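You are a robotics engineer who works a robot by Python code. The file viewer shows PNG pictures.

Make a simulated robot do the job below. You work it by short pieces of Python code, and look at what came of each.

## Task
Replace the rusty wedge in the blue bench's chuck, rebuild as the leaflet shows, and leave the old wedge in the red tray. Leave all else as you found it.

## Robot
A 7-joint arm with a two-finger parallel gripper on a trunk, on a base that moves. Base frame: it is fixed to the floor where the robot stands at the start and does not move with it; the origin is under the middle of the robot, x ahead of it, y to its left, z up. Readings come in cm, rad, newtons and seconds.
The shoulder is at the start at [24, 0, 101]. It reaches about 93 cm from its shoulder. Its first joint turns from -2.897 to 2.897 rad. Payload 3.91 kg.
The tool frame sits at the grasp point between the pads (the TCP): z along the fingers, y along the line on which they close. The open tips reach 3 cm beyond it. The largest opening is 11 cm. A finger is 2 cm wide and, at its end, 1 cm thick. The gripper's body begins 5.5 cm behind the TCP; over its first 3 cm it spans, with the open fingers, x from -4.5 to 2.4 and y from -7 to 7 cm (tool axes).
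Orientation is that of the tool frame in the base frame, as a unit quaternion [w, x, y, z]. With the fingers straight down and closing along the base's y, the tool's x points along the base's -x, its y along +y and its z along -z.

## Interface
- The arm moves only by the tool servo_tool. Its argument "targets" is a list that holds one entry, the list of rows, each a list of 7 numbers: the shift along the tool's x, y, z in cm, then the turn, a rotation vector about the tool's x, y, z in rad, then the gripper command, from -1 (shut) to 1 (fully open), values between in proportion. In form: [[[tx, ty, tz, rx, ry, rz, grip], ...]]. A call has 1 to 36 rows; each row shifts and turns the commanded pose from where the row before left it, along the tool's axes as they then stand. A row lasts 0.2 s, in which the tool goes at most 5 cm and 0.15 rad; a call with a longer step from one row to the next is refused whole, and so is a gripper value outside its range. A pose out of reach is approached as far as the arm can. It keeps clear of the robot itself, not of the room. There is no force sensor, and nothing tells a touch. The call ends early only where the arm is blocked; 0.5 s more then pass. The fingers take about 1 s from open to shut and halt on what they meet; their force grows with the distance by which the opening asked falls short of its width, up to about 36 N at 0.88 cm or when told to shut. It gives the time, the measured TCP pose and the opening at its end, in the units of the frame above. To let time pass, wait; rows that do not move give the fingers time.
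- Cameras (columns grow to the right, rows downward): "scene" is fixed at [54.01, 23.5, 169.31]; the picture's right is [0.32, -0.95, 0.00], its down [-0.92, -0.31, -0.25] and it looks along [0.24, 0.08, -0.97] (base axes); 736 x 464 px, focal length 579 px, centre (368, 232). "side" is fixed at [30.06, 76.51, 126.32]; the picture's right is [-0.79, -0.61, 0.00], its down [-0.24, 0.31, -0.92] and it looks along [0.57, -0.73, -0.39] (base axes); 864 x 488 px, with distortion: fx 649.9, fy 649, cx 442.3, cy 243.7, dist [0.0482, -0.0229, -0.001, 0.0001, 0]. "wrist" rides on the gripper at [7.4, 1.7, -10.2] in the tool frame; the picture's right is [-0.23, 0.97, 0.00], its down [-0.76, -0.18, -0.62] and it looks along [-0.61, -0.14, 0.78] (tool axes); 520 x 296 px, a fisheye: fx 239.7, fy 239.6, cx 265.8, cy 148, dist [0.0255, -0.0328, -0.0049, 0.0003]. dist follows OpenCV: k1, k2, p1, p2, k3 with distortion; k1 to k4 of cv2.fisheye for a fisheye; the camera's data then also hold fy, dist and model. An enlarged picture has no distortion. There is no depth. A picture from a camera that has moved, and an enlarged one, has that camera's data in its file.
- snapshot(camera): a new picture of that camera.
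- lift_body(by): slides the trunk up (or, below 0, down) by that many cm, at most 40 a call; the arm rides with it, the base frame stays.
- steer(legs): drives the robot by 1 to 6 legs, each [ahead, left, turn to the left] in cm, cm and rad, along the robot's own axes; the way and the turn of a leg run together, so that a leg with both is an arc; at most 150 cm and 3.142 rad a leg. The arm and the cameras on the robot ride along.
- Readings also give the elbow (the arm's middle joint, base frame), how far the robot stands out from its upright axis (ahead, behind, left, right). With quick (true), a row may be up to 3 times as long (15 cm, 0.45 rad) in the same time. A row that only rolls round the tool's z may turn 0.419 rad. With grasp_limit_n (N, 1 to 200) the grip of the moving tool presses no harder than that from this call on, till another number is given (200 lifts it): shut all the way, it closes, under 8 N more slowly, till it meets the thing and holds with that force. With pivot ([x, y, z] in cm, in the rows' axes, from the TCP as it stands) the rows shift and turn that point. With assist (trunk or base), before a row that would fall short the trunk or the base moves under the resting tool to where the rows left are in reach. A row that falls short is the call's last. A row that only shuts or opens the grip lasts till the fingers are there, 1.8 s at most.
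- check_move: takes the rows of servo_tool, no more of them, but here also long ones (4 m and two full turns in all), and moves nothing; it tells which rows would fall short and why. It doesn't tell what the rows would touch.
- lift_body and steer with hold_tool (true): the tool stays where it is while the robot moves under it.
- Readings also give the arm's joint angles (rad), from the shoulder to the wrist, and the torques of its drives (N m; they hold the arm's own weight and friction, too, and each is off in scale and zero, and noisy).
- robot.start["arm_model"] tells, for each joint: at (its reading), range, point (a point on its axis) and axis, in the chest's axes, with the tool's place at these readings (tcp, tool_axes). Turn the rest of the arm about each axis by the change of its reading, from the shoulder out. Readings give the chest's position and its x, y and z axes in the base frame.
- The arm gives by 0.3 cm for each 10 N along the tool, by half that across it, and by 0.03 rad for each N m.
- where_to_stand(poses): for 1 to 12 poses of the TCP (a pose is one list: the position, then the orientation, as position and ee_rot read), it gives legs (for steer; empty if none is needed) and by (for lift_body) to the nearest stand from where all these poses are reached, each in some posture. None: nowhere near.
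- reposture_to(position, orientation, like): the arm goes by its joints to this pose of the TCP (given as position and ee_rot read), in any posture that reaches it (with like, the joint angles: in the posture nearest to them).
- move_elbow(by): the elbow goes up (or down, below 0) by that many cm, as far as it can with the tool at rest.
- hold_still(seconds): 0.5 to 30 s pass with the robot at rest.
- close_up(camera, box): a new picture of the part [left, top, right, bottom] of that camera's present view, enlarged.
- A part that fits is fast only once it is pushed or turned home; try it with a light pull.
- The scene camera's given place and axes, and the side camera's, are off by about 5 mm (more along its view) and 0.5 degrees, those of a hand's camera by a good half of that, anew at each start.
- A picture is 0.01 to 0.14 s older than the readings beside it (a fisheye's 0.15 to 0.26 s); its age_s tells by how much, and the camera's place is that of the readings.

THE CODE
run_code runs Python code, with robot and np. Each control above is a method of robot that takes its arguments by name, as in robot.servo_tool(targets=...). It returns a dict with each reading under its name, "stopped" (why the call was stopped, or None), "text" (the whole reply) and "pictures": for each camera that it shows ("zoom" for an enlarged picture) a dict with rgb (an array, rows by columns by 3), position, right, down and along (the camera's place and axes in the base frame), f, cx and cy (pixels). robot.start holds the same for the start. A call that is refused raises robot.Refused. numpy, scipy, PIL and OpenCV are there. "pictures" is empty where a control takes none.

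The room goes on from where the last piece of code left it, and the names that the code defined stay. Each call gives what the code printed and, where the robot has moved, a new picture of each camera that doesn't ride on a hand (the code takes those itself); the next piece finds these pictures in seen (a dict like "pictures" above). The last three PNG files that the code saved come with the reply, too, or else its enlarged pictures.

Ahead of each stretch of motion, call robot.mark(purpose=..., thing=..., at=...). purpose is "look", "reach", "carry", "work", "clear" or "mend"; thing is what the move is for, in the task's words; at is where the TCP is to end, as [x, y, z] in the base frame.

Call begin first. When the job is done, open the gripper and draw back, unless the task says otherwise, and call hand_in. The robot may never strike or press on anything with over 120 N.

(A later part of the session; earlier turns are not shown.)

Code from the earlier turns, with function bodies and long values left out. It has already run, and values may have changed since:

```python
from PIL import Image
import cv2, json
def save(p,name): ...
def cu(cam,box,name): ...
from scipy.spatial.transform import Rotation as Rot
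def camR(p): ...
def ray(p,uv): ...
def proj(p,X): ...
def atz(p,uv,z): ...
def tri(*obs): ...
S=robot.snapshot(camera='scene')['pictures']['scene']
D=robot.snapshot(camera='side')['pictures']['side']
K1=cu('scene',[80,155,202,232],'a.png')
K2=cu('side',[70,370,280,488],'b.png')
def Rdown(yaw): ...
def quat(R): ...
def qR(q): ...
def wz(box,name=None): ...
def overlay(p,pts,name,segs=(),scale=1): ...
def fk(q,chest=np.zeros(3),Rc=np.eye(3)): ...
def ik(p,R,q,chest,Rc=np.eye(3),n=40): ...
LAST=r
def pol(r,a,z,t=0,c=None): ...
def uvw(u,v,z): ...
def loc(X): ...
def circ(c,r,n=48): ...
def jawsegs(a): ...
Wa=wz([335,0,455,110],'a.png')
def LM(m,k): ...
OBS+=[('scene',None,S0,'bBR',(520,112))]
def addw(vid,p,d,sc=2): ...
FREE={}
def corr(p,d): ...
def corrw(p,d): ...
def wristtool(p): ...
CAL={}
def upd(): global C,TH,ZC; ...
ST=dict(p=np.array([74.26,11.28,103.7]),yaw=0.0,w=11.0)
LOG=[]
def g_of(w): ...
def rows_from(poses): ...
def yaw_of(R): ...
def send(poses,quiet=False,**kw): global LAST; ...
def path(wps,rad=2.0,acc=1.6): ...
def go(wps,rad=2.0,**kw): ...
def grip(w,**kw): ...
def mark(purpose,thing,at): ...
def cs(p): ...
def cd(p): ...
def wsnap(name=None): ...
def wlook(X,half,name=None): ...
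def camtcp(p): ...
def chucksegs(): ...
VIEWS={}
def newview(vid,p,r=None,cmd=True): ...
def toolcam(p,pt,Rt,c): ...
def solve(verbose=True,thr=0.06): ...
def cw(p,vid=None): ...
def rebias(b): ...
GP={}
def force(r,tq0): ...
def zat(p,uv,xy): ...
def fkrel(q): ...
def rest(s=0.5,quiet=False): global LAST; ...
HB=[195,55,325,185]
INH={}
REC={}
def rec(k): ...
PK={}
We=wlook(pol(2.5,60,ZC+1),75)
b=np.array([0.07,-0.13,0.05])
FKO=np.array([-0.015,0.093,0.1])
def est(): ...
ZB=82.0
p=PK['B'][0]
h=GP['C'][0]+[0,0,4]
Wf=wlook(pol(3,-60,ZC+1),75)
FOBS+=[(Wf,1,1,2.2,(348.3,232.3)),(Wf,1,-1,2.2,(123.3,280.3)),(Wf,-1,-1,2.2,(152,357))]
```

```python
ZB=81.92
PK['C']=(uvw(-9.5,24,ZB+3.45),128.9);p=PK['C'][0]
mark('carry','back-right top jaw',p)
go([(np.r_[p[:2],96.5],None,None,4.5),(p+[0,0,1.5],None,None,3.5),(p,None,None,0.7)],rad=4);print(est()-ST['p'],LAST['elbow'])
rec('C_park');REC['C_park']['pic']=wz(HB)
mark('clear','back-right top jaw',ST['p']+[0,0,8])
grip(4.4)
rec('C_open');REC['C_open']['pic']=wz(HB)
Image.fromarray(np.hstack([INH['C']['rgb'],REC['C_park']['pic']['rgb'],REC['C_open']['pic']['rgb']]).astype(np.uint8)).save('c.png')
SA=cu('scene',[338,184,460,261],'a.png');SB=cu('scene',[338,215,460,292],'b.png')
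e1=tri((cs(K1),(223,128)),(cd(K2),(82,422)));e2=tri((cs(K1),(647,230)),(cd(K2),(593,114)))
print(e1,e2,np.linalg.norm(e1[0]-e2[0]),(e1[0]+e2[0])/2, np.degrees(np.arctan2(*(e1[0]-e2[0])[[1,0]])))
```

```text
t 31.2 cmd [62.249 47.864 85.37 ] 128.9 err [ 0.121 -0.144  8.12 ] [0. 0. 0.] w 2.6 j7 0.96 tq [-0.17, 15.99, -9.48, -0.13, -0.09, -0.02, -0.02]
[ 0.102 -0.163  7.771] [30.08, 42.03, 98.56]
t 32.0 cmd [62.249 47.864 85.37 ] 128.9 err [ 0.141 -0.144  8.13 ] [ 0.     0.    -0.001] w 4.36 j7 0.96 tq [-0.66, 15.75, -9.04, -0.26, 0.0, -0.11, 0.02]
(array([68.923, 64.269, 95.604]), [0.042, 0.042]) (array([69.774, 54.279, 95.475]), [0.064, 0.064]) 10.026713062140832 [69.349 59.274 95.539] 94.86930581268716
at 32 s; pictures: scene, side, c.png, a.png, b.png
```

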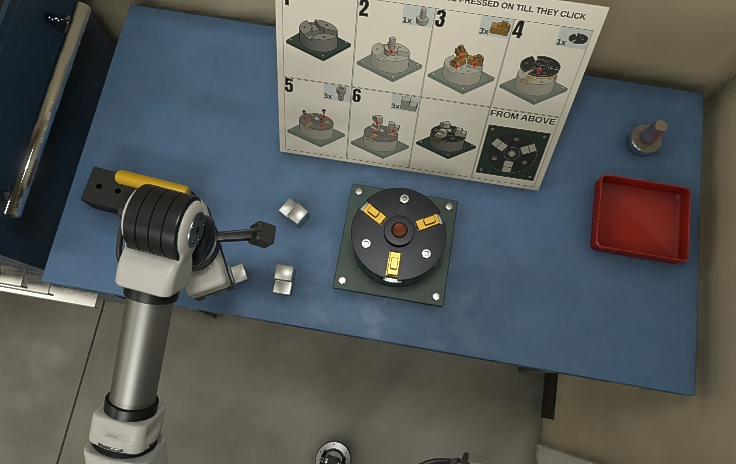

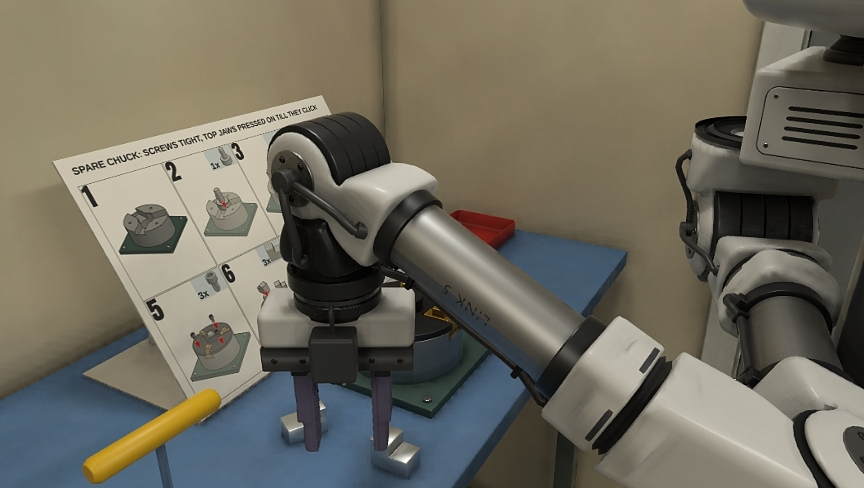

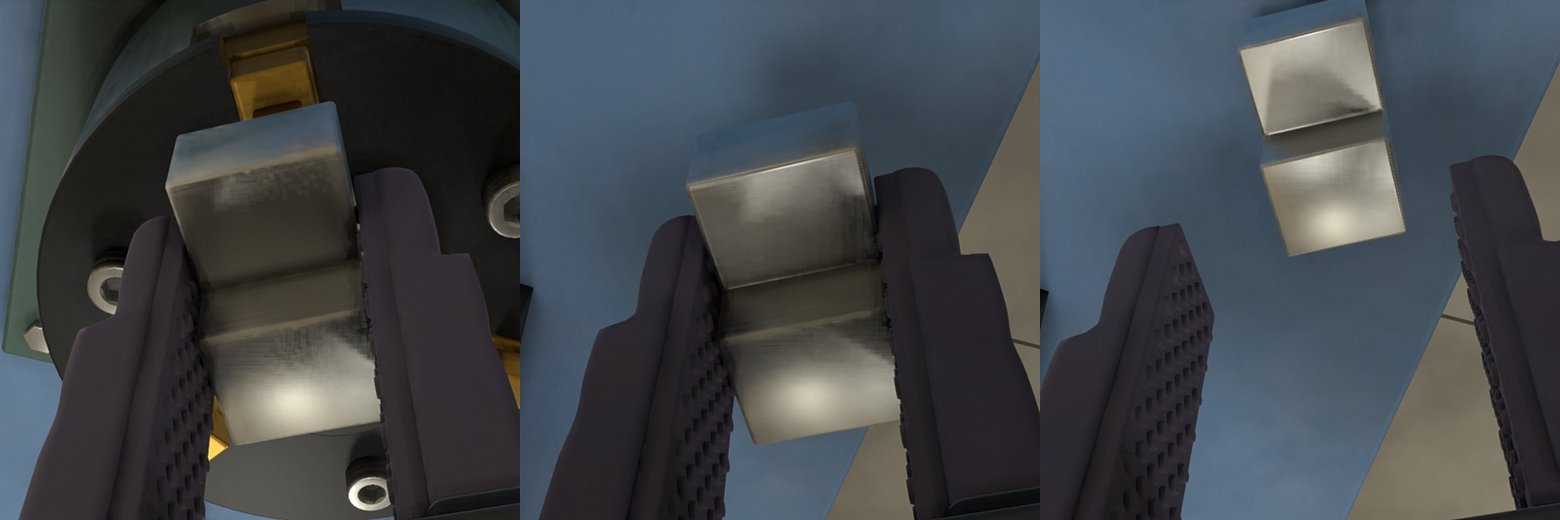

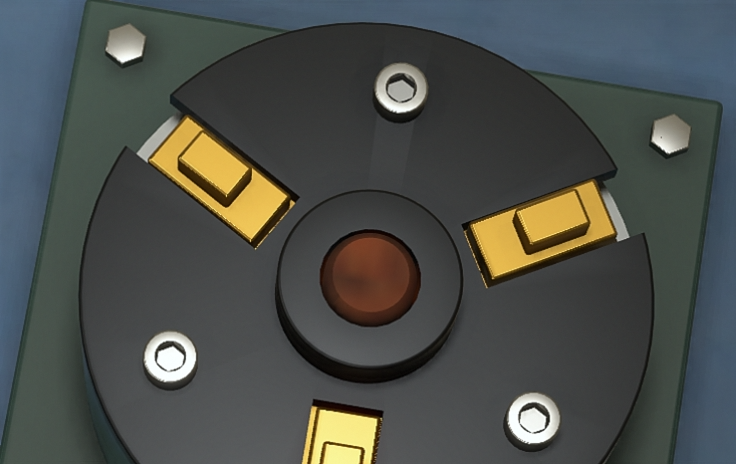

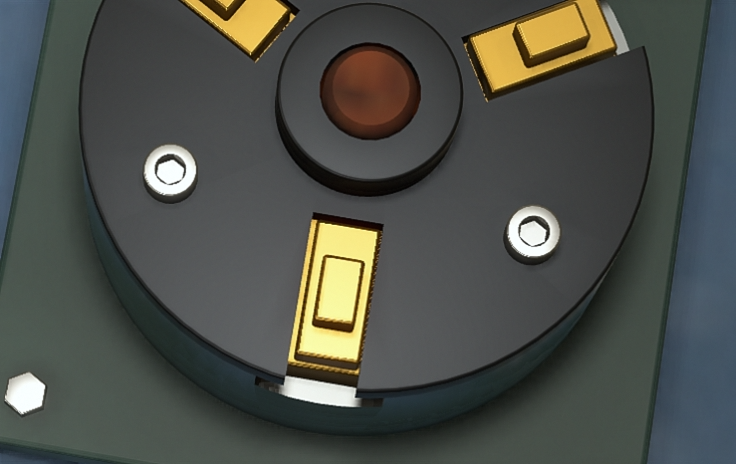

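```python
print(LAST['text'])
for l in LOG[-2:]: print(l)
print(robot.check_move(targets=[[[0,0,1,0,0,0,-0.2]]*8])['text'])
print(robot.check_move(targets=[[[0,0,-1,0,0,0,-0.2]]*8])['text'])
w=wsnap('a.png')
JC=wlook(PK['C'][0]-[0,0,2],40,'b.png')
```

```text
time: 32.0
position: [62.39, 47.72, 93.5]
ee_rot: [0.0, 0.902, -0.432, 0.0]
gripper_width: 4.36
joint angles: [-2.046, 1.457, 1.148, 1.988, 1.503, 2.0, 0.96]
joint torques: [-0.66, 15.75, -9.04, -0.26, 0.0, -0.11, 0.02]
elbow: [30.09, 41.77, 98.96]
joints allow a turn about the tool's z of: [1.92, 0.0]
trunk travel left (down, up): [-52.5, 15.7]
robot x, y, heading: [19.92, 8.71, -0.002]
stands out: [48.7, 34.0, 44.5, 34.0]
chest position: [33.59, 8.51, 101.37]
chest axes: [[1.0, 0.0017, 0.0], [-0.0017, 1.0, 0.0], [0.0, 0.0, 1.0]]
(31.2, array([62.249, 47.864, 85.37 ]), 128.9, array([ 0.121, -0.144,  8.12 ]), array([0., 0., 0.]), 2.6, [-2.046, 1.457, 1.148, 1.99, 1.504, 2.0, 0.96], [-0.17, 15.99, -9.48, -0.13, -0.09, -0.02, -0.02])
(32.0, array([62.249, 47.864, 85.37 ]), 128.9, array([ 0.141, -0.144,  8.13 ]), array([ 0.   ,  0.   , -0.001]), 4.36, [-2.046, 1.457, 1.148, 1.988, 1.503, 2.0, 0.96], [-0.66, 15.75, -9.04, -0.26, 0.0, -0.11, 0.02])
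would fall short: row 3, 4, 5, 6, 7, 8 (row 3: the arm would meet the robot's body; short by 1.0 cm and 0.0 rad; another posture of the arm reaches the last pose; with assist the robot looks for a place from which the rows are in reach)
every row is in reach
at 32 s; pictures: scene, side, a.png, b.png
```

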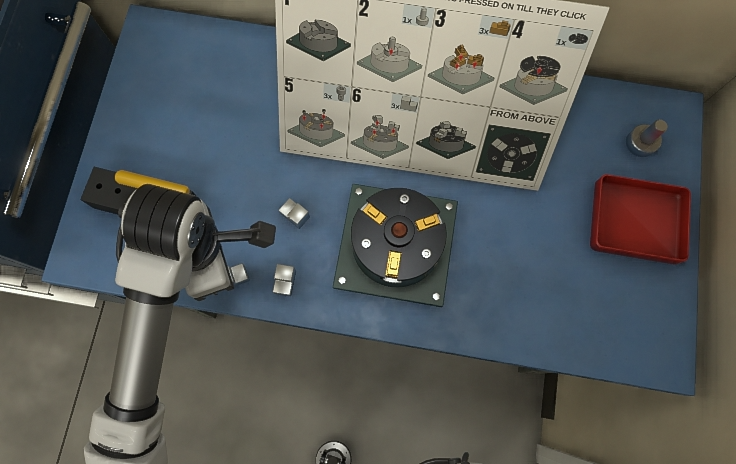

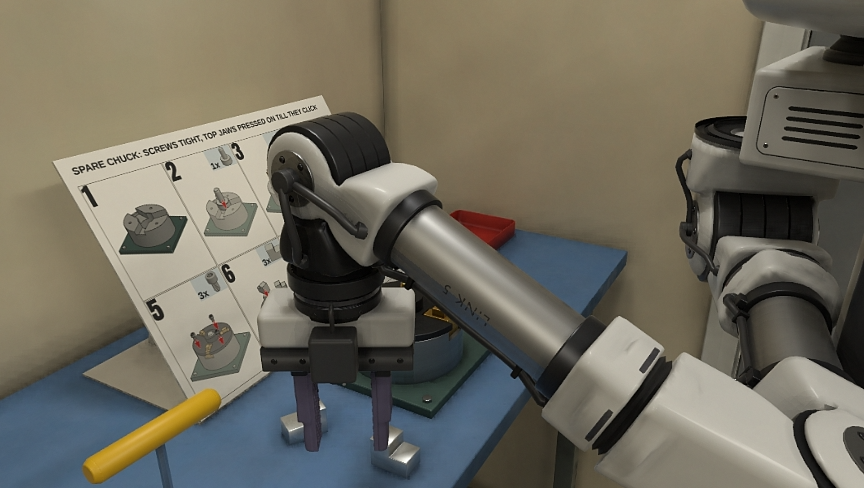

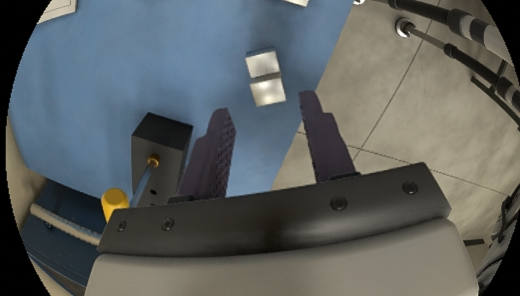

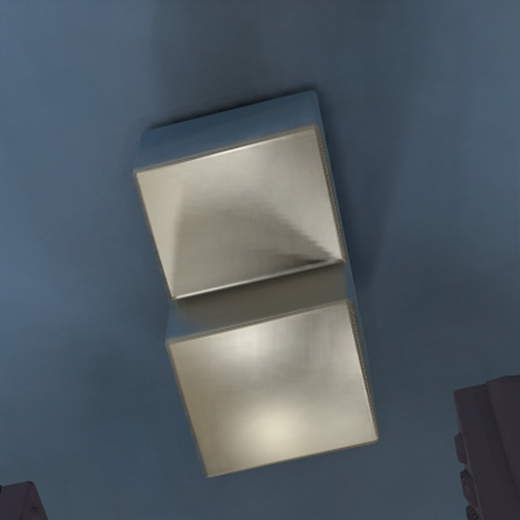

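```python
ST['p']=np.array([62.37,47.76,93.45])
def send(poses,quiet=False,tol=0.9,**kw):
    global LAST
    for i in range(0,len(poses),36):
        ch=poses[i:i+36];rows=rows_from(ch)
        if any(np.abs(r_[:6]).max()>0 for r_ in np.array(rows)) and 'assist' not in kw:
            t=robot.check_move(targets=[rows])['text']
            if 'every row is in reach' not in t: print(t);raise RuntimeError('not in reach, nothing moved')
        r=robot.servo_tool(targets=[rows],**kw);LAST=r
        ST.update(p=np.array(ch[-1][0],float),yaw=ch[-1][1],w=ch[-1][2])
        R=qR(r['ee_rot']);e=np.array(r['position'])-ST['p'];er=Rot.from_matrix(R@Rdown(np.radians(ST['yaw'])).T).as_rotvec()
        LOG.append((r['time'],ST['p'].copy(),ST['yaw'],e,er,r['gripper_width'],r['joint angles'],r['joint torques']))
        if not quiet: print('t',r['time'],'cmd',ST['p'],round(ST['yaw'],1),'err',e,er,'fk',est()-ST['p'],'w',r['gripper_width'],'q',r['joint angles'],'tq',r['joint torques'],'elb',r['elbow'])
        if r['stopped'] or 'short' in r['text'] or np.linalg.norm(e)>tol or np.linalg.norm(er)>0.08:
            print('PROBLEM',r['stopped'],r['text']); raise RuntimeError('stopped or short')
    return r
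def chk(wps,rad=2.0):
    ps=path(wps,rad)
    if len(ps)>36: ps=[ps[int(round(i))] for i in np.linspace(0,len(ps)-1,36)]
    print(len(ps),robot.check_move(targets=[rows_from(ps)])['text'])
# parked jaw C pose from the hand picture
c=cw(JC)
for uv,h in [((135,171),1.75),((316,127),1.75),((167,343),3.04),((349,298),3.04),((207,477),3.04),((378,440),3.04)]: print(atz(c,uv,ZB+h))
KW=wz([110,105,210,205],'a.png')
KW2=wz([135,145,180,190],'b.png')
K3=cu('side',[130,420,220,488],'c.png')
```

```text
[64.592 47.128 83.67 ]
[62.577 45.507 83.67 ]
[63.346 48.718 84.96 ]
[61.332 47.02  84.96 ]
[61.957 50.418 84.96 ]
[59.924 48.754 84.96 ]
at 32 s; pictures: a.png, b.png, c.png
```

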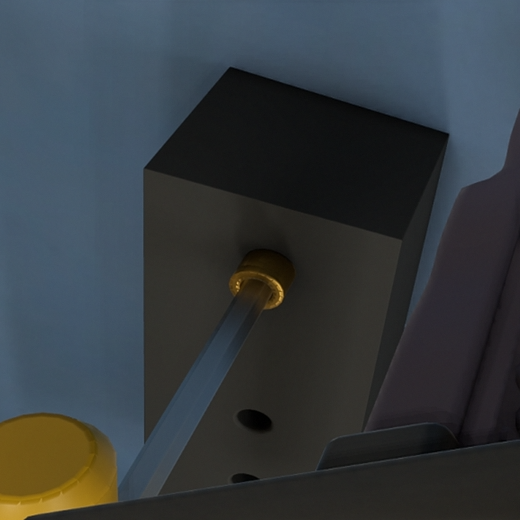

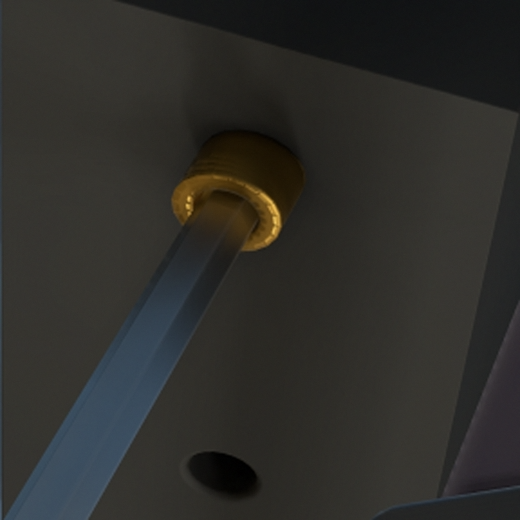

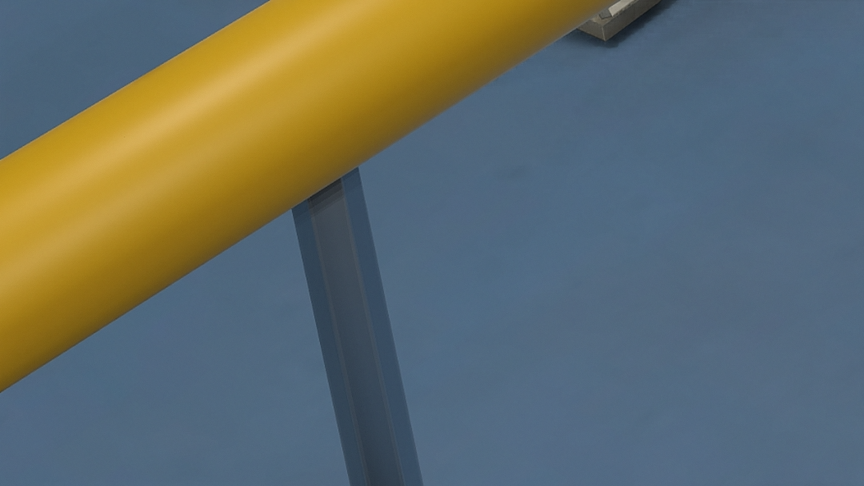

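```python
a=cw(KW);b=cw(KW2);k=cs(K1)
COL,e=tri((b,(228,212)),(k,(556,291)));print('collar',COL,e)
for u1,u2 in [((144,169),(677,215)),((402,239),(604,422)),((230,67),(725,271))]: print(tri((a,u1),(k,u2)))
H1,e=tri((b,(221,475)),(k,(340,243)));print(H1,e)
for uv in [(340,243),(228,215),(116,186)]: print(atz(k,uv,H1[2]))
print('hole dia',np.linalg.norm(atz(k,(321,239),H1[2])-atz(k,(359,248),H1[2])))
# shaft faces seen from the side camera
o=cd(K3)['position'];az=np.degrees(np.arctan2(*(o-COL)[[1,0]]));print('view azimuth',az, 'cm/px',np.linalg.norm(o-np.r_[COL[:2],93])/K3['f'])
im=np.asarray(K3['rgb']).astype(float)
for row in (300,400): print(row,np.round(im[row,305:415:2].mean(1)).astype(int))
# rectified top views of the screw heads
def topview(p,X,half,n=400):
    g=np.linspace(-half,half,n);Y,Xx=np.meshgrid(-g,-g)  # right = -y, down = -x
    pts=np.c_[Xx.ravel()+X[0],Y.ravel()+X[1],np.full(n*n,X[2])]
    uv=proj(p,pts).reshape(n,n,2).astype(np.float32)
    return cv2.remap(np.asarray(p['rgb']).astype(np.uint8),uv[...,0],uv[...,1],cv2.INTER_CUBIC)
m=CAL['m']
top=[topview(cs(SA),LM(m,k_),0.8) for k_ in('sB','sL','sR')]
bot=[topview(cw(We,'v4'),LM(m,'sB'),0.8),topview(cw(We,'v4'),LM(m,'sL'),0.8),topview(cw(Wa,'v1'),LM(m,'sR'),0.8)]
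Image.fromarray(np.vstack([np.hstack(top),np.hstack(bot)])).save('a.png')
```

```text
collar [69.373 59.256 87.217] [0.018, 0.018]
(array([72.324, 57.537, 86.405]), [0.052, 0.052])
(array([66.774, 57.115, 86.376]), [0.019, 0.019])
(array([72.292, 57.516, 81.98 ]), [0.03, 0.03])
[68.945 65.273 86.377] [0.021, 0.021]
[68.966 65.275 86.377]
[68.738 68.258 86.377]
[68.533 71.264 86.377]
hole dia 1.0084507059284755
view azimuth 156.36211565970714 cm/px 0.011674712875107914
300 [104 104 107  72  68  66  67  67  65  68  67  68  71  71  68  70  69  70  70  72  71  73  74  75  74  74  74  75  73  80  79  77  76  76  75  75  76
  75  74  79  92 106 104 105 105 106 104 105 105 105 105 104 106 105 105]
400 [106 103 105 104 105 104 104 105 105 106 105 106 106 104  73  68  70  71  69  69  69  65  71  71  65  65  66  66  67  66  68  69  68  69  72  72  72
  71  69  78  77  81  76  76  77  76  76  76  76  77  83 105 102 102 104]
at 32 s; pictures: a.png
```

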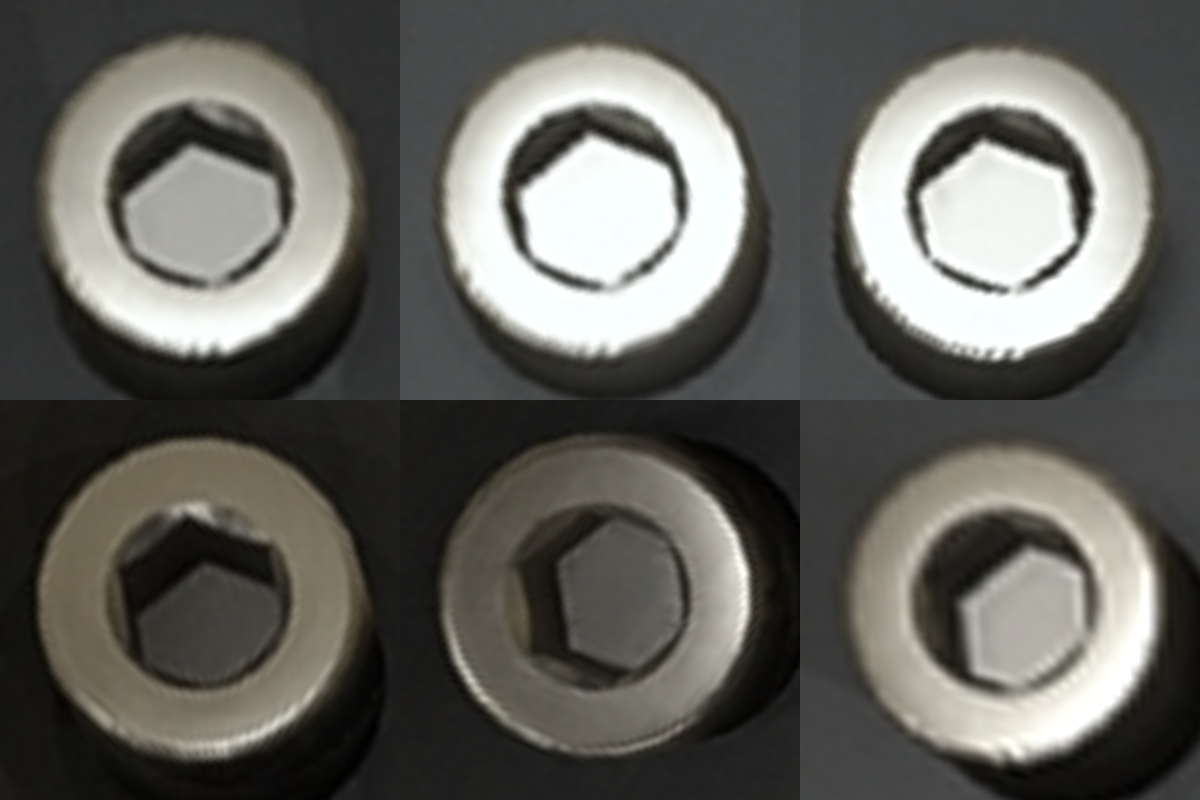

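```python
newview('v6',KW,cmd=False)
FREE.update(col=COL,kc1=np.array([72.32,57.54,86.4]),kc2=np.array([66.77,57.11,86.38]),kc3=np.array([72.29,57.52,81.98]),h1=H1)
addw('v6',KW,{'kc1':(144,169),'kc2':(402,239),'kc3':(230,67)},1);addw('v6',KW2,{'col':(228,212),'h1':(221,475)},1)
OBS+=[('scene',None,K1,k_,uv) for k_,uv in dict(col=(556,291),kc1=(677,215),kc2=(604,422),kc3=(725,271),h1=(340,243)).items()]
KEY=np.array([69.36,59.265,95.54]);KYAW=94.9
wps=[(ST['p']+[0,0,4],None,None,3),(np.r_[ST['p'][:2]+[1,1.5],102],120,None,4),(KEY+[0,0,6],KYAW,4.4,4)]
chk(wps+[(KEY+[0,0,1.5],None,None,2),(KEY+[0,0,10],None,None,2)],3)
mark('reach','hex key',KEY+[0,0,1.5])
go(wps,rad=3);rest(quiet=True)
Wg=wlook(COL+[0,0,3],65)
overlay(cw(Wg),[FREE[k_] for k_ in FREE],'a.png',[np.array([e1[0],e2[0]])],2)
```

```text
14 every row is in reach
t 34.7 cmd [ 69.36   59.265 101.54 ] 94.9 err [-0.18  -0.145  0.16 ] [ 0.003 -0.003  0.001] fk [ 0.026 -0.114  0.216] w 4.36 q [-1.806, 1.838, 1.328, 1.354, 1.354, 1.855, 1.873] tq [-1.22, 18.31, -9.45, -1.37, 0.08, -0.16, -0.01] elb [39.08, 43.07, 111.36]
at 35 s; pictures: scene, side, a.png
```

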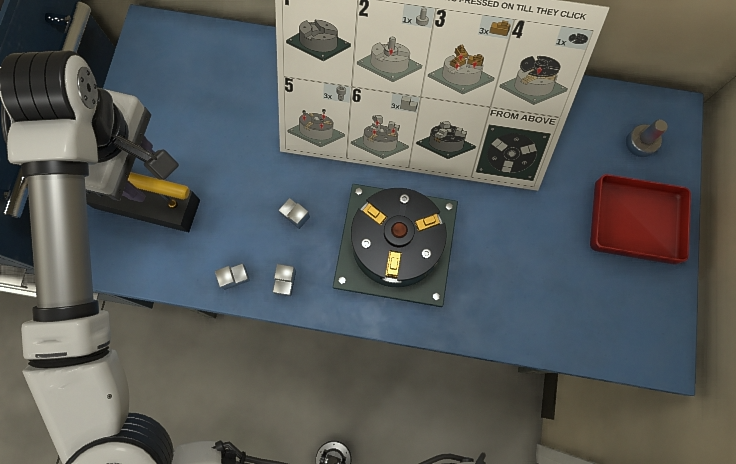

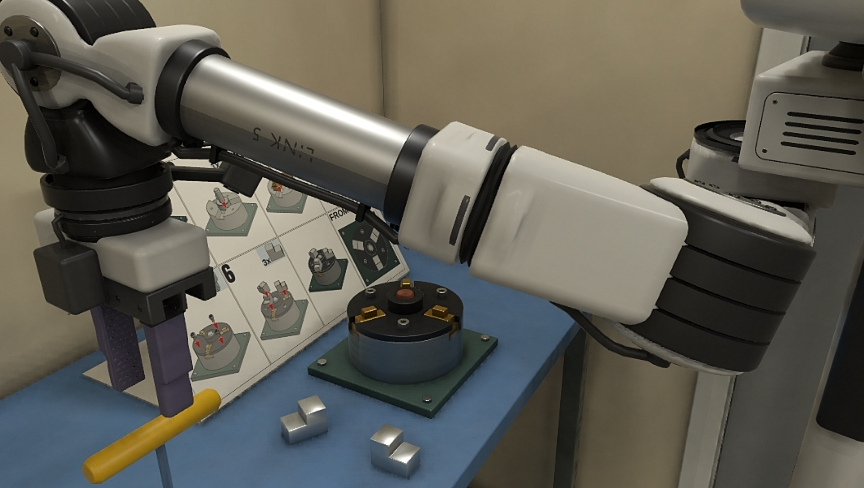

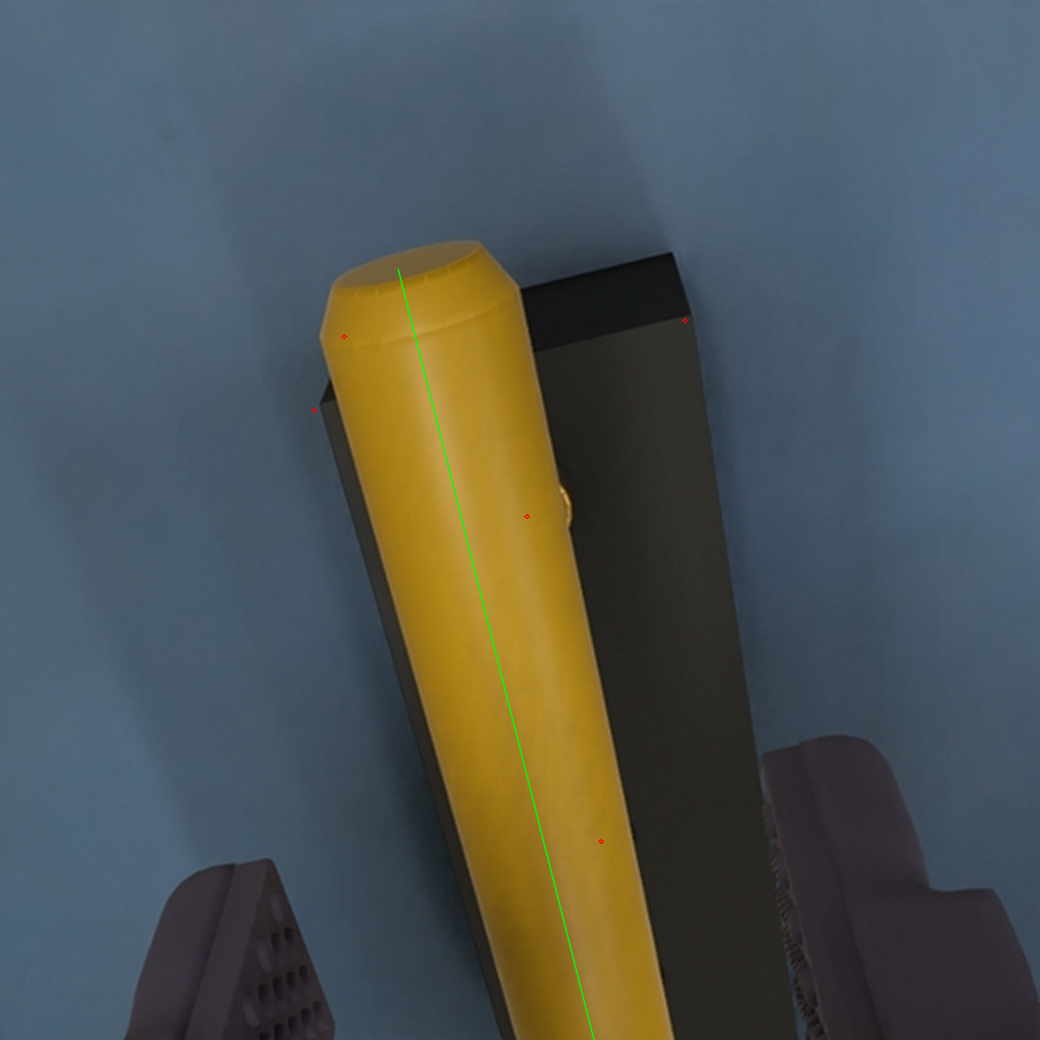

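```python
newview('v7',Wg,cmd=False)
FREE.update(he1=e1[0],he2=e2[0])
OBS+=[('scene',None,K1,'he1',(223,128)),('side',None,K2,'he1',(82,422)),('scene',None,K1,'he2',(647,230)),('side',None,K2,'he2',(593,114))]
addw('v7',Wg,{'kc1':(320,404),'kc2':(692,314),'he2':(408,265)})
G7=cu('side',[80,340,230,440],'a.png')
pt,Rt=camtcp(Wg)
solve()
pt,Rt=CAL['v']['v7']
tips=np.array([[x*0.965,s*y,3] for x in(-1,1) for s in(-1,1) for y in (2.26,)])
overlay(cd(G7),pt+tips@Rt.T,'a.png')
for k in ('v6','v7'):
    V=VIEWS[k];print(k,CAL['v'][k][0],'true-fk',CAL['v'][k][0]-fkrel(V['q']),'true-read',CAL['v'][k][0]-V['pr'],'true-cam',CAL['v'][k][0]-V['pc'])
print(pt-ST['p'],Rot.from_matrix(Rt@Rdown(np.radians(ST['yaw'])).T).as_rotvec())
```

```text
{'cx': 75.362, 'cy': 25.637, 'th': 9.007, 'zc': 89.516, 'rin': 2.729, 'rmid': 4.863, 'rout': 6.753, 'hw': 1.262, 'htop': 3.044, 'hlow': 1.748, 'rs': 4.993, 'hs': 0.682, 'hwg': 1.697, 'bo': 7.207, 'hb': -6.034} sd [0.031 0.03  0.082 0.06 ]
{'scene': array([ 0.009,  0.006, -0.816,  0.005,  0.004, -0.003]), 'side': array([ 0.085, -0.059, -0.193, -0.001, -0.002, -0.005]), 'wrist': array([ 0.001, -0.131,  0.063, -0.003, -0.   ,  0.   ])} [0.965 0.057 3.   ] [0.033 0.036 0.048 0.002 0.002 0.001] bias [-0.051  0.051 -0.029]
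{'col': array([69.336, 59.198, 87.252]), 'h1': array([68.897, 65.202, 86.421]), 'he1': array([68.881, 64.261, 95.609]), 'he2': array([69.739, 54.275, 95.477]), 'kc1': array([72.271, 57.471, 86.458]), 'kc2': array([66.733, 57.049, 86.416]), 'kc3': array([72.249, 57.454, 82.033])}
v2 true-cmd [-0.088  0.193 -0.051] [-0.004 -0.002  0.003]
v3 true-cmd [ 0.034 -0.039  0.021] [-0.001 -0.     0.002]
v4 true-cmd [-0.036  0.001 -0.017] [-0.    -0.001  0.   ]
v5 true-cmd [-0.117  0.075 -0.07 ] [ 0.001 -0.002 -0.002]
('scene', None, 'Bout+', array([-0.004, -0.065]))
('wrist', 'v1', 'Bin-', array([-0.072,  0.002]))
('wrist', 'v1', 'sB', array([-0.064,  0.029]))
('side', 'v2', 'tip', array([-0.06 ,  0.011]))
v6 [62.347 47.683 93.51 ] true-fk [-0.011  0.04   0.468] true-read [-0.043 -0.037  0.01 ] true-cam [-0.011  0.005  0.001]
v7 [ 69.241  59.079 101.686] true-fk [-0.109  0.035  0.058] true-read [ 0.091 -0.021 -0.004] true-cam [0.018 0.033 0.01 ]
[-0.119 -0.186  0.146] [ 0.003 -0.002  0.001]
at 35 s; pictures: a.png
```

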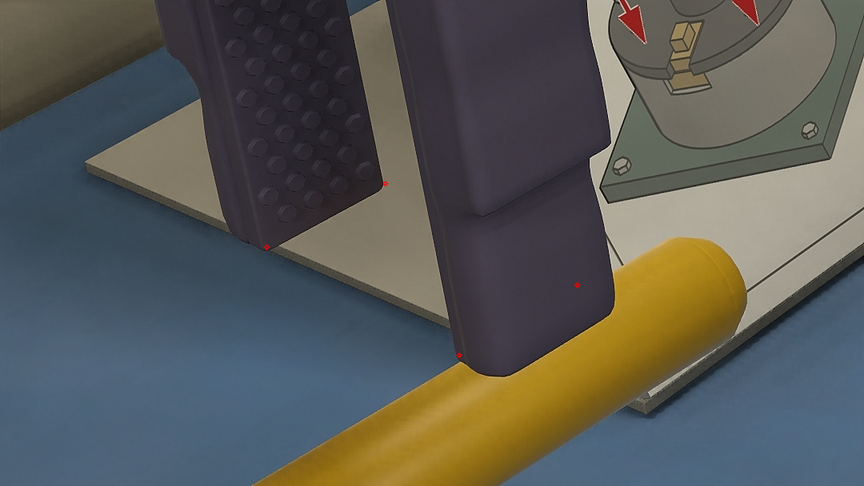

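```python
b=np.array([-0.08,-0.14,0.11]);ST['p']=ST['p']+b
FKO=np.array([-0.109,0.035,0.058])
KG=np.array([69.32,59.23,97.0])
go([(KG,KYAW,3.6,2.0)])
d=KG-est();print(d)
```

```text
t 36.6 cmd [69.32 59.23 97.  ] 94.9 err [-0.03 -0.2  -0.04] [0.003 0.    0.001] fk [-0.09   0.005  0.1  ] w 3.55 q [-1.838, 1.826, 1.428, 1.421, 1.34, 1.745, 1.862] tq [-0.54, 18.98, -9.78, -2.1, -0.04, 0.01, 0.08] elb [37.83, 42.84, 110.54]
[ 0.09  -0.005 -0.1  ]
at 37 s; pictures: scene, side
```

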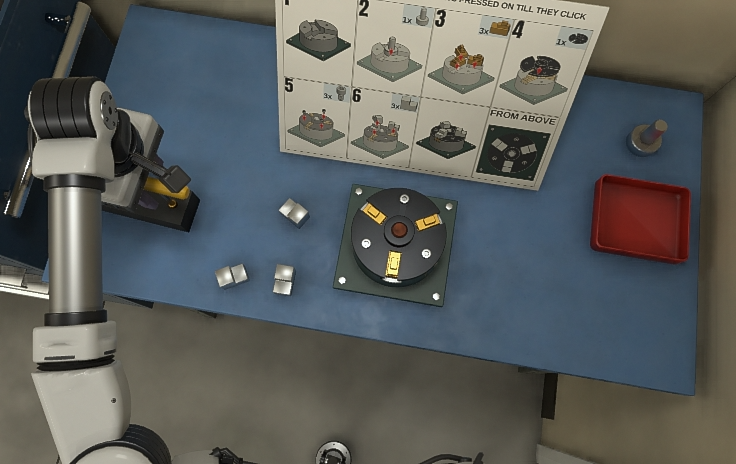

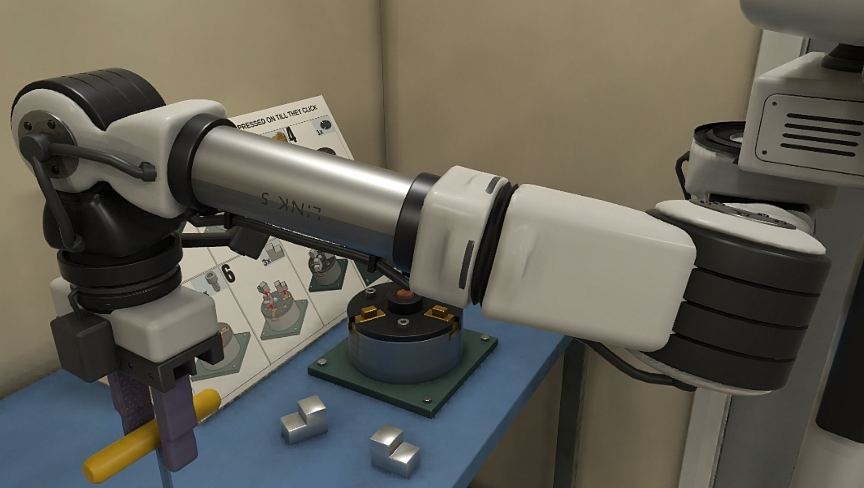

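```python
send([(ST['p']+[0.07,0.02,0],KYAW,2.6)],quiet=True)
grip(0);rest()
rec('key');REC['key']['pic']=Wh=wlook(COL+[0,0,4],65)
overlay(cw(Wh),[CAL['fr'][k_] for k_ in FREE],'a.png',[],2)
GK=cu('side',[80,380,230,488],'b.png')
print(camtcp(Wh)[0],LAST['position'],est())
```

```text
t 38.0 cmd [69.39 59.25 97.  ] 94.9 err [0.14 0.01 0.08] [0.003 0.    0.001] fk [0.022 0.031 0.145] w 1.77 q [-1.833, 1.826, 1.428, 1.415, 1.34, 1.745, 1.862] tq [-0.7, 18.38, -9.54, -1.87, 0.03, -0.08, 0.02] elb [38.18, 42.69, 110.59]
rest t 38.5 err [0.14 0.02 0.08] [0.003 0.    0.001] w 1.77 q [-1.833, 1.826, 1.428, 1.415, 1.34, 1.745, 1.862] tq [-0.82, 18.59, -9.51, -1.73, 0.03, -0.05, 0.03]
[69.33  59.204 97.128] [69.53, 59.27, 97.08] [69.412 59.281 97.145]
at 39 s; pictures: scene, side, a.png, b.png
```

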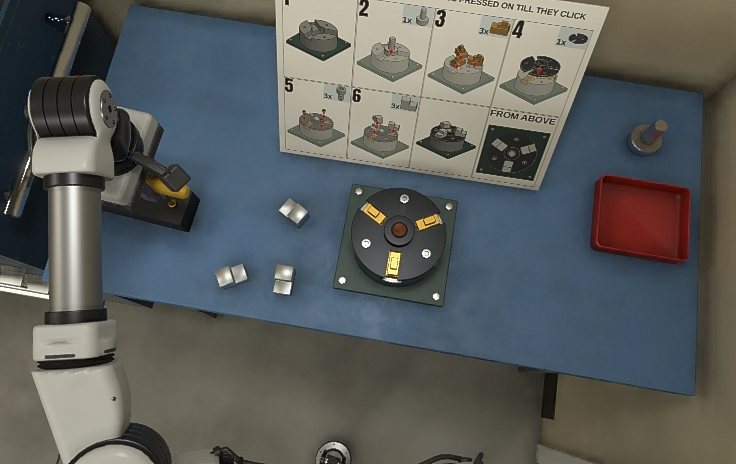

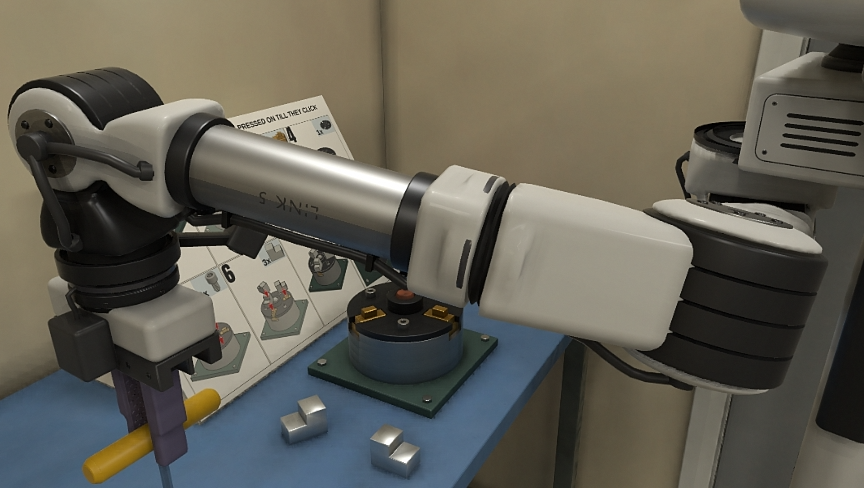

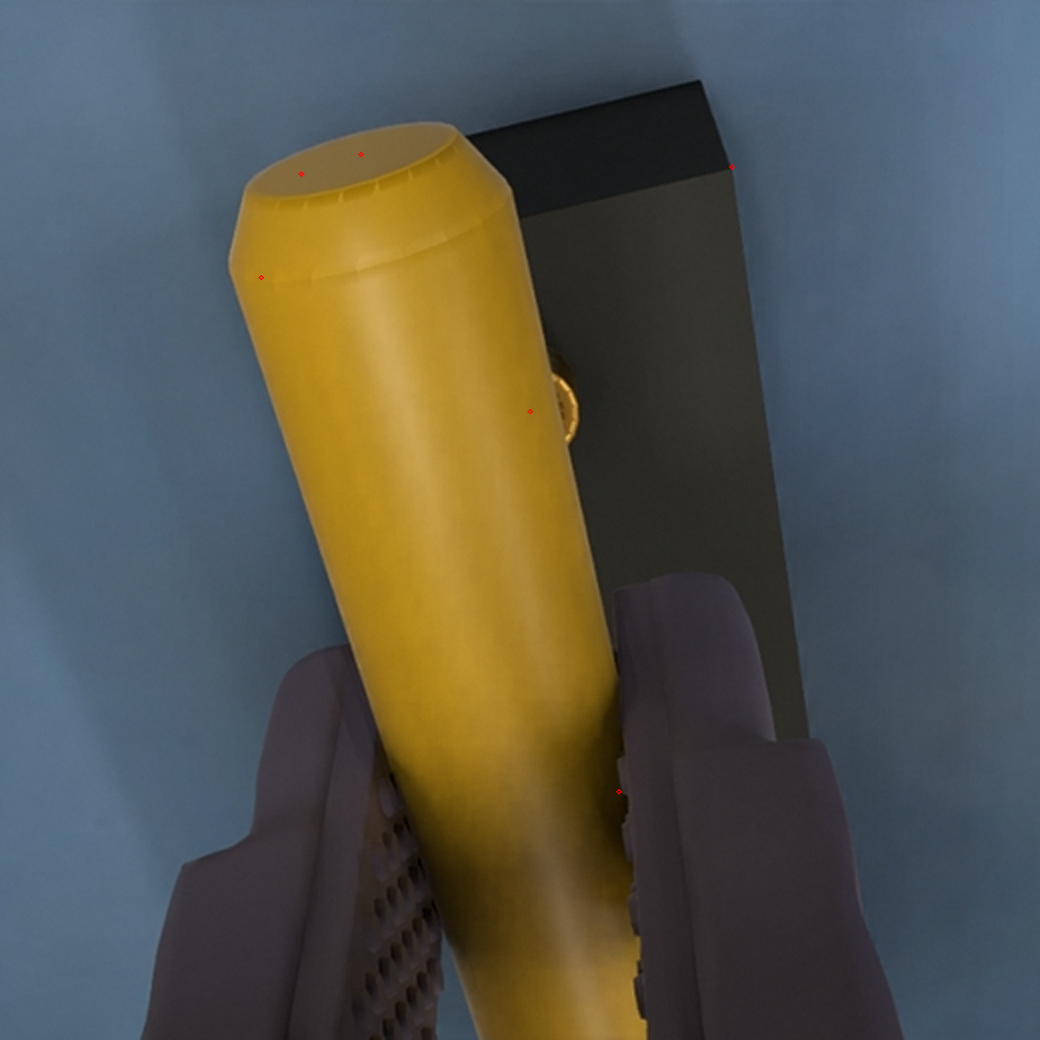

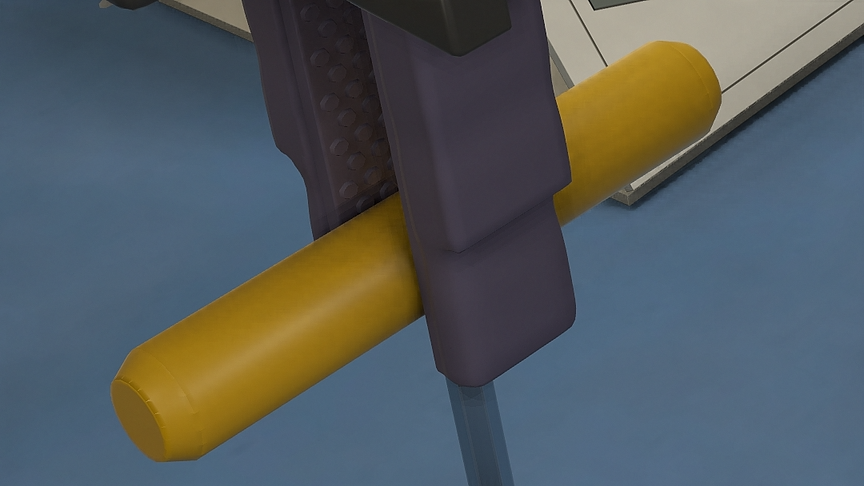

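```python
mark('carry','hex key',ST['p']+[0,0,7.5])
go([(ST['p']+[0,0,1.5],None,None,0.7),(ST['p']+[0,0,7.5],None,None,2.5)]);rest()
Wi=wlook(COL+[0,0,4],65)
overlay(cw(Wi),[CAL['fr'][k_] for k_ in FREE],'a.png',[],2)
tipg=ST['p']-[0,0,10.4]
def zoom(cam,X,half,name=None):
    base=cs(S) if cam=='scene' else cd(D);Wd_,Hd=(736,464) if cam=='scene' else (864,488)
    uv=proj(base,X)[0];hx=half;hy=half*Hd/Wd_
    x0=np.clip(uv[0]-hx,0,Wd_-2*hx);y0=np.clip(uv[1]-hy,0,Hd-2*hy)
    p=robot.close_up(camera=cam,box=[int(x0),int(y0),int(x0+2*hx),int(y0+2*hy)])['pictures']['zoom']
    if name: save(p,name)
    return p
T1=zoom('side',tipg+[0,0,2],72,'b.png');T2=zoom('scene',tipg,61,'c.png')
```

```text
t 40.3 cmd [ 69.39  59.25 104.5 ] 94.9 err [0.25 0.06 0.02] [0.003 0.    0.001] fk [ 0.134 -0.006  0.081] w 1.77 q [-1.787, 1.923, 1.367, 1.286, 1.281, 1.854, 1.909] tq [-0.8, 18.6, -8.91, -1.86, 0.04, -0.1, 0.02] elb [39.41, 42.11, 114.03]
rest t 40.8 err [ 0.25  0.06 -0.01] [0.003 0.    0.001] w 1.77 q [-1.789, 1.923, 1.367, 1.286, 1.281, 1.854, 1.909] tq [-0.76, 18.63, -8.98, -2.14, 0.01, -0.08, 0.01]
at 41 s; pictures: scene, side, a.png, b.png, c.png
```

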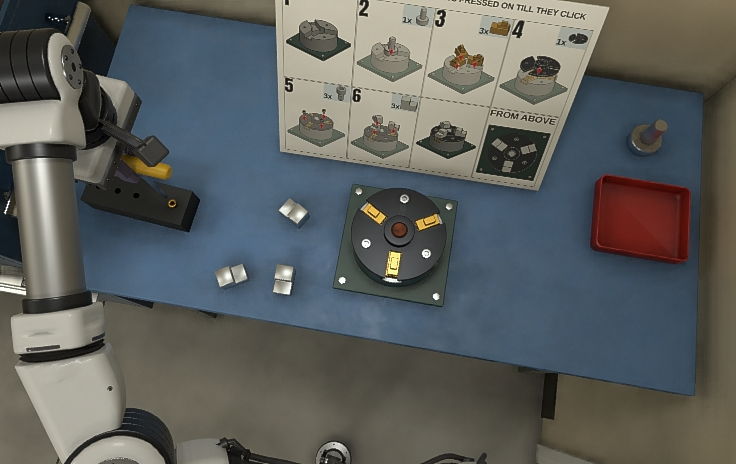

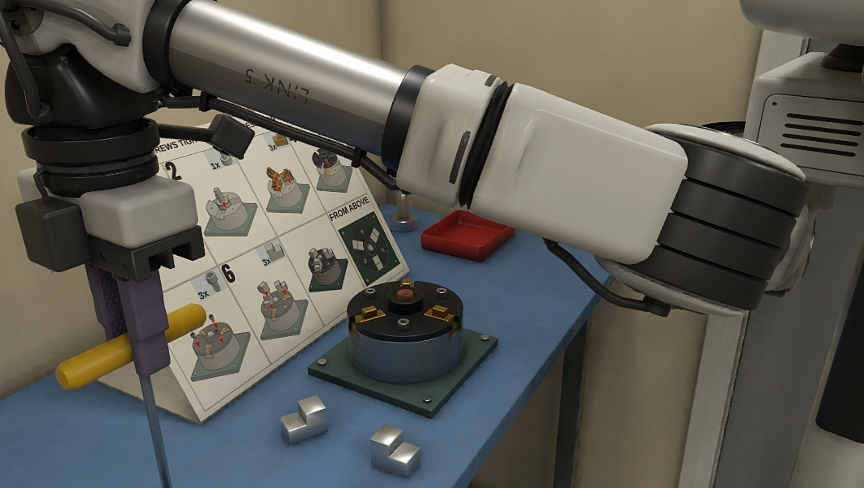

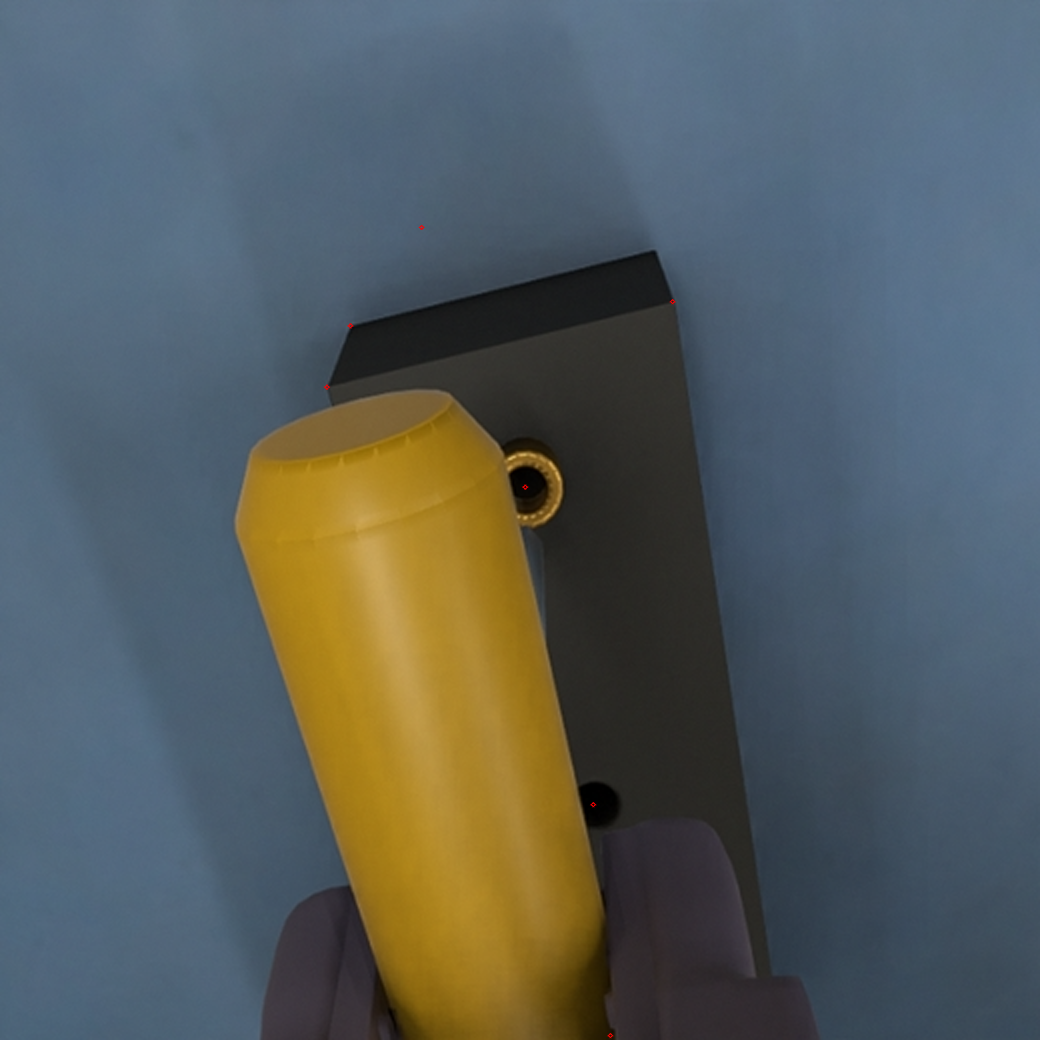

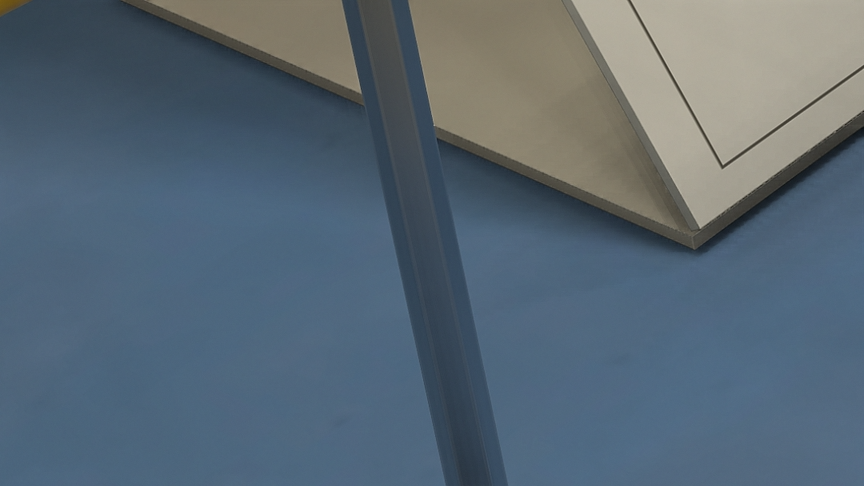

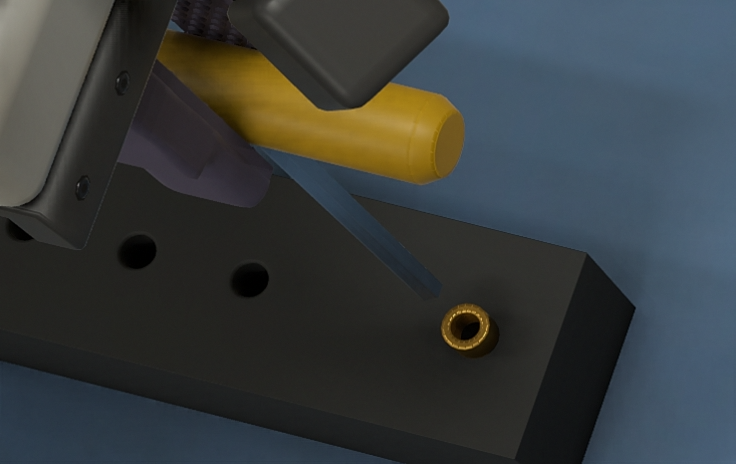

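```python
newview('v8',Wi,cmd=False)
addw('v8',Wi,{'kc1':(329,387),'kc2':(675,302),'kc3':(351,327),'col':(527,488),'h1':(597,804)})
OBS+=[('scene',None,T2,'col',(466,327)),('scene',None,T2,'h1',(250,279)),('scene',None,T2,'kc1',(586,253)),('scene',None,T2,'kc3',(635,308))]
FREE.update({k:v for k,v in CAL['fr'].items()})
solve()
pt,Rt=CAL['v']['v8'];print(pt,pt-fkrel(VIEWS['v8']['q']),pt-ST['p'])
def shaft_edges(p,rows,x0,x1):
    im=np.asarray(p['rgb']).astype(float).mean(2);out=[]
    for r_ in rows:
        g=np.gradient(im[r_-1:r_+2].mean(0));a,b=x0(r_),x1(r_)
        l=a-12+np.argmin(g[a-12:a+12]);rr=b-12+np.argmax(g[b-12:b+12])
        cen=lambda i:(np.abs(g[i-2:i+3])*np.arange(i-2,i+3)).sum()/np.abs(g[i-2:i+3]).sum()
        out.append((r_,cen(l),cen(rr)))
    return np.array(out)
E=shaft_edges(T1,[20,60,250,350,470],lambda r_:int(342+r_*0.21),lambda r_:int(409+r_*0.205));print(E)
c=cd(T1)
for r_,l,rr in E:
    o,d=ray(c,((l+rr)/2,r_));X=o+d*(((pt-o)[:2]@d[:2])/(d[:2]@d[:2]));print(Rt.T@(X-pt))
n=np.cross(ray(c,(E[0,1:].mean(),E[0,0]))[1],ray(c,(E[-1,1:].mean(),E[-1,0]))[1])
o,d=ray(cs(T2),(428,287));X=o+d*((n@(c['position']-o))/(n@d));print('tip',X,Rt.T@(X-pt))
T3=wlook(X,22,'a.png');T4=zoom('scene',X,30,'b.png')
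```

```text
{'cx': 75.367, 'cy': 25.639, 'th': 8.99, 'zc': 89.518, 'rin': 2.729, 'rmid': 4.864, 'rout': 6.753, 'hw': 1.262, 'htop': 3.044, 'hlow': 1.748, 'rs': 4.993, 'hs': 0.682, 'hwg': 1.696, 'bo': 7.208, 'hb': -6.033} sd [0.03  0.029 0.08  0.059]
{'scene': array([ 0.008,  0.032, -0.821,  0.005,  0.004, -0.003]), 'side': array([ 0.064, -0.063, -0.197, -0.001, -0.002, -0.005]), 'wrist': array([-0.001, -0.131,  0.062, -0.003, -0.   ,  0.001])} [0.965 0.057 3.   ] [0.032 0.035 0.047 0.002 0.002 0.001] bias [-0.047  0.052 -0.027]
{'col': array([69.356, 59.218, 87.224]), 'h1': array([68.91 , 65.209, 86.412]), 'he1': array([68.895, 64.266, 95.614]), 'he2': array([69.75 , 54.279, 95.481]), 'kc1': array([72.286, 57.48 , 86.44 ]), 'kc2': array([66.747, 57.062, 86.397]), 'kc3': array([72.277, 57.479, 81.976])}
v2 true-cmd [-0.084  0.195 -0.049] [-0.004 -0.002  0.003]
v3 true-cmd [ 0.037 -0.038  0.023] [-0.001 -0.     0.002]
v4 true-cmd [-0.03   0.002 -0.015] [-0.    -0.001  0.   ]
v5 true-cmd [-0.112  0.076 -0.069] [ 0.001 -0.002 -0.002]
('scene', None, 'Bout+', array([-0.004, -0.065]))
('wrist', 'v1', 'Bin-', array([-0.072,  0.002]))
('wrist', 'v1', 'sB', array([-0.065,  0.029]))
('side', 'v2', 'tip', array([-0.06 ,  0.011]))
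[ 69.525  59.282 104.471] [-0.006  0.022 -0.052] [ 0.135  0.032 -0.029]
[[ 20.    345.742 411.638]
 [ 60.    354.167 420.065]
 [250.    395.233 458.923]
 [350.    416.423 479.571]
 [470.    442.132 504.136]]
[ 0.006 -0.01   5.137]
[ 0.01  -0.01   5.701]
[ 0.025 -0.009  8.451]
[ 0.032 -0.009  9.951]
[ 0.041 -0.008 11.801]
tip [69.469 59.296 89.971] [ 0.028  0.043 14.5  ]
at 41 s; pictures: a.png, b.png
```

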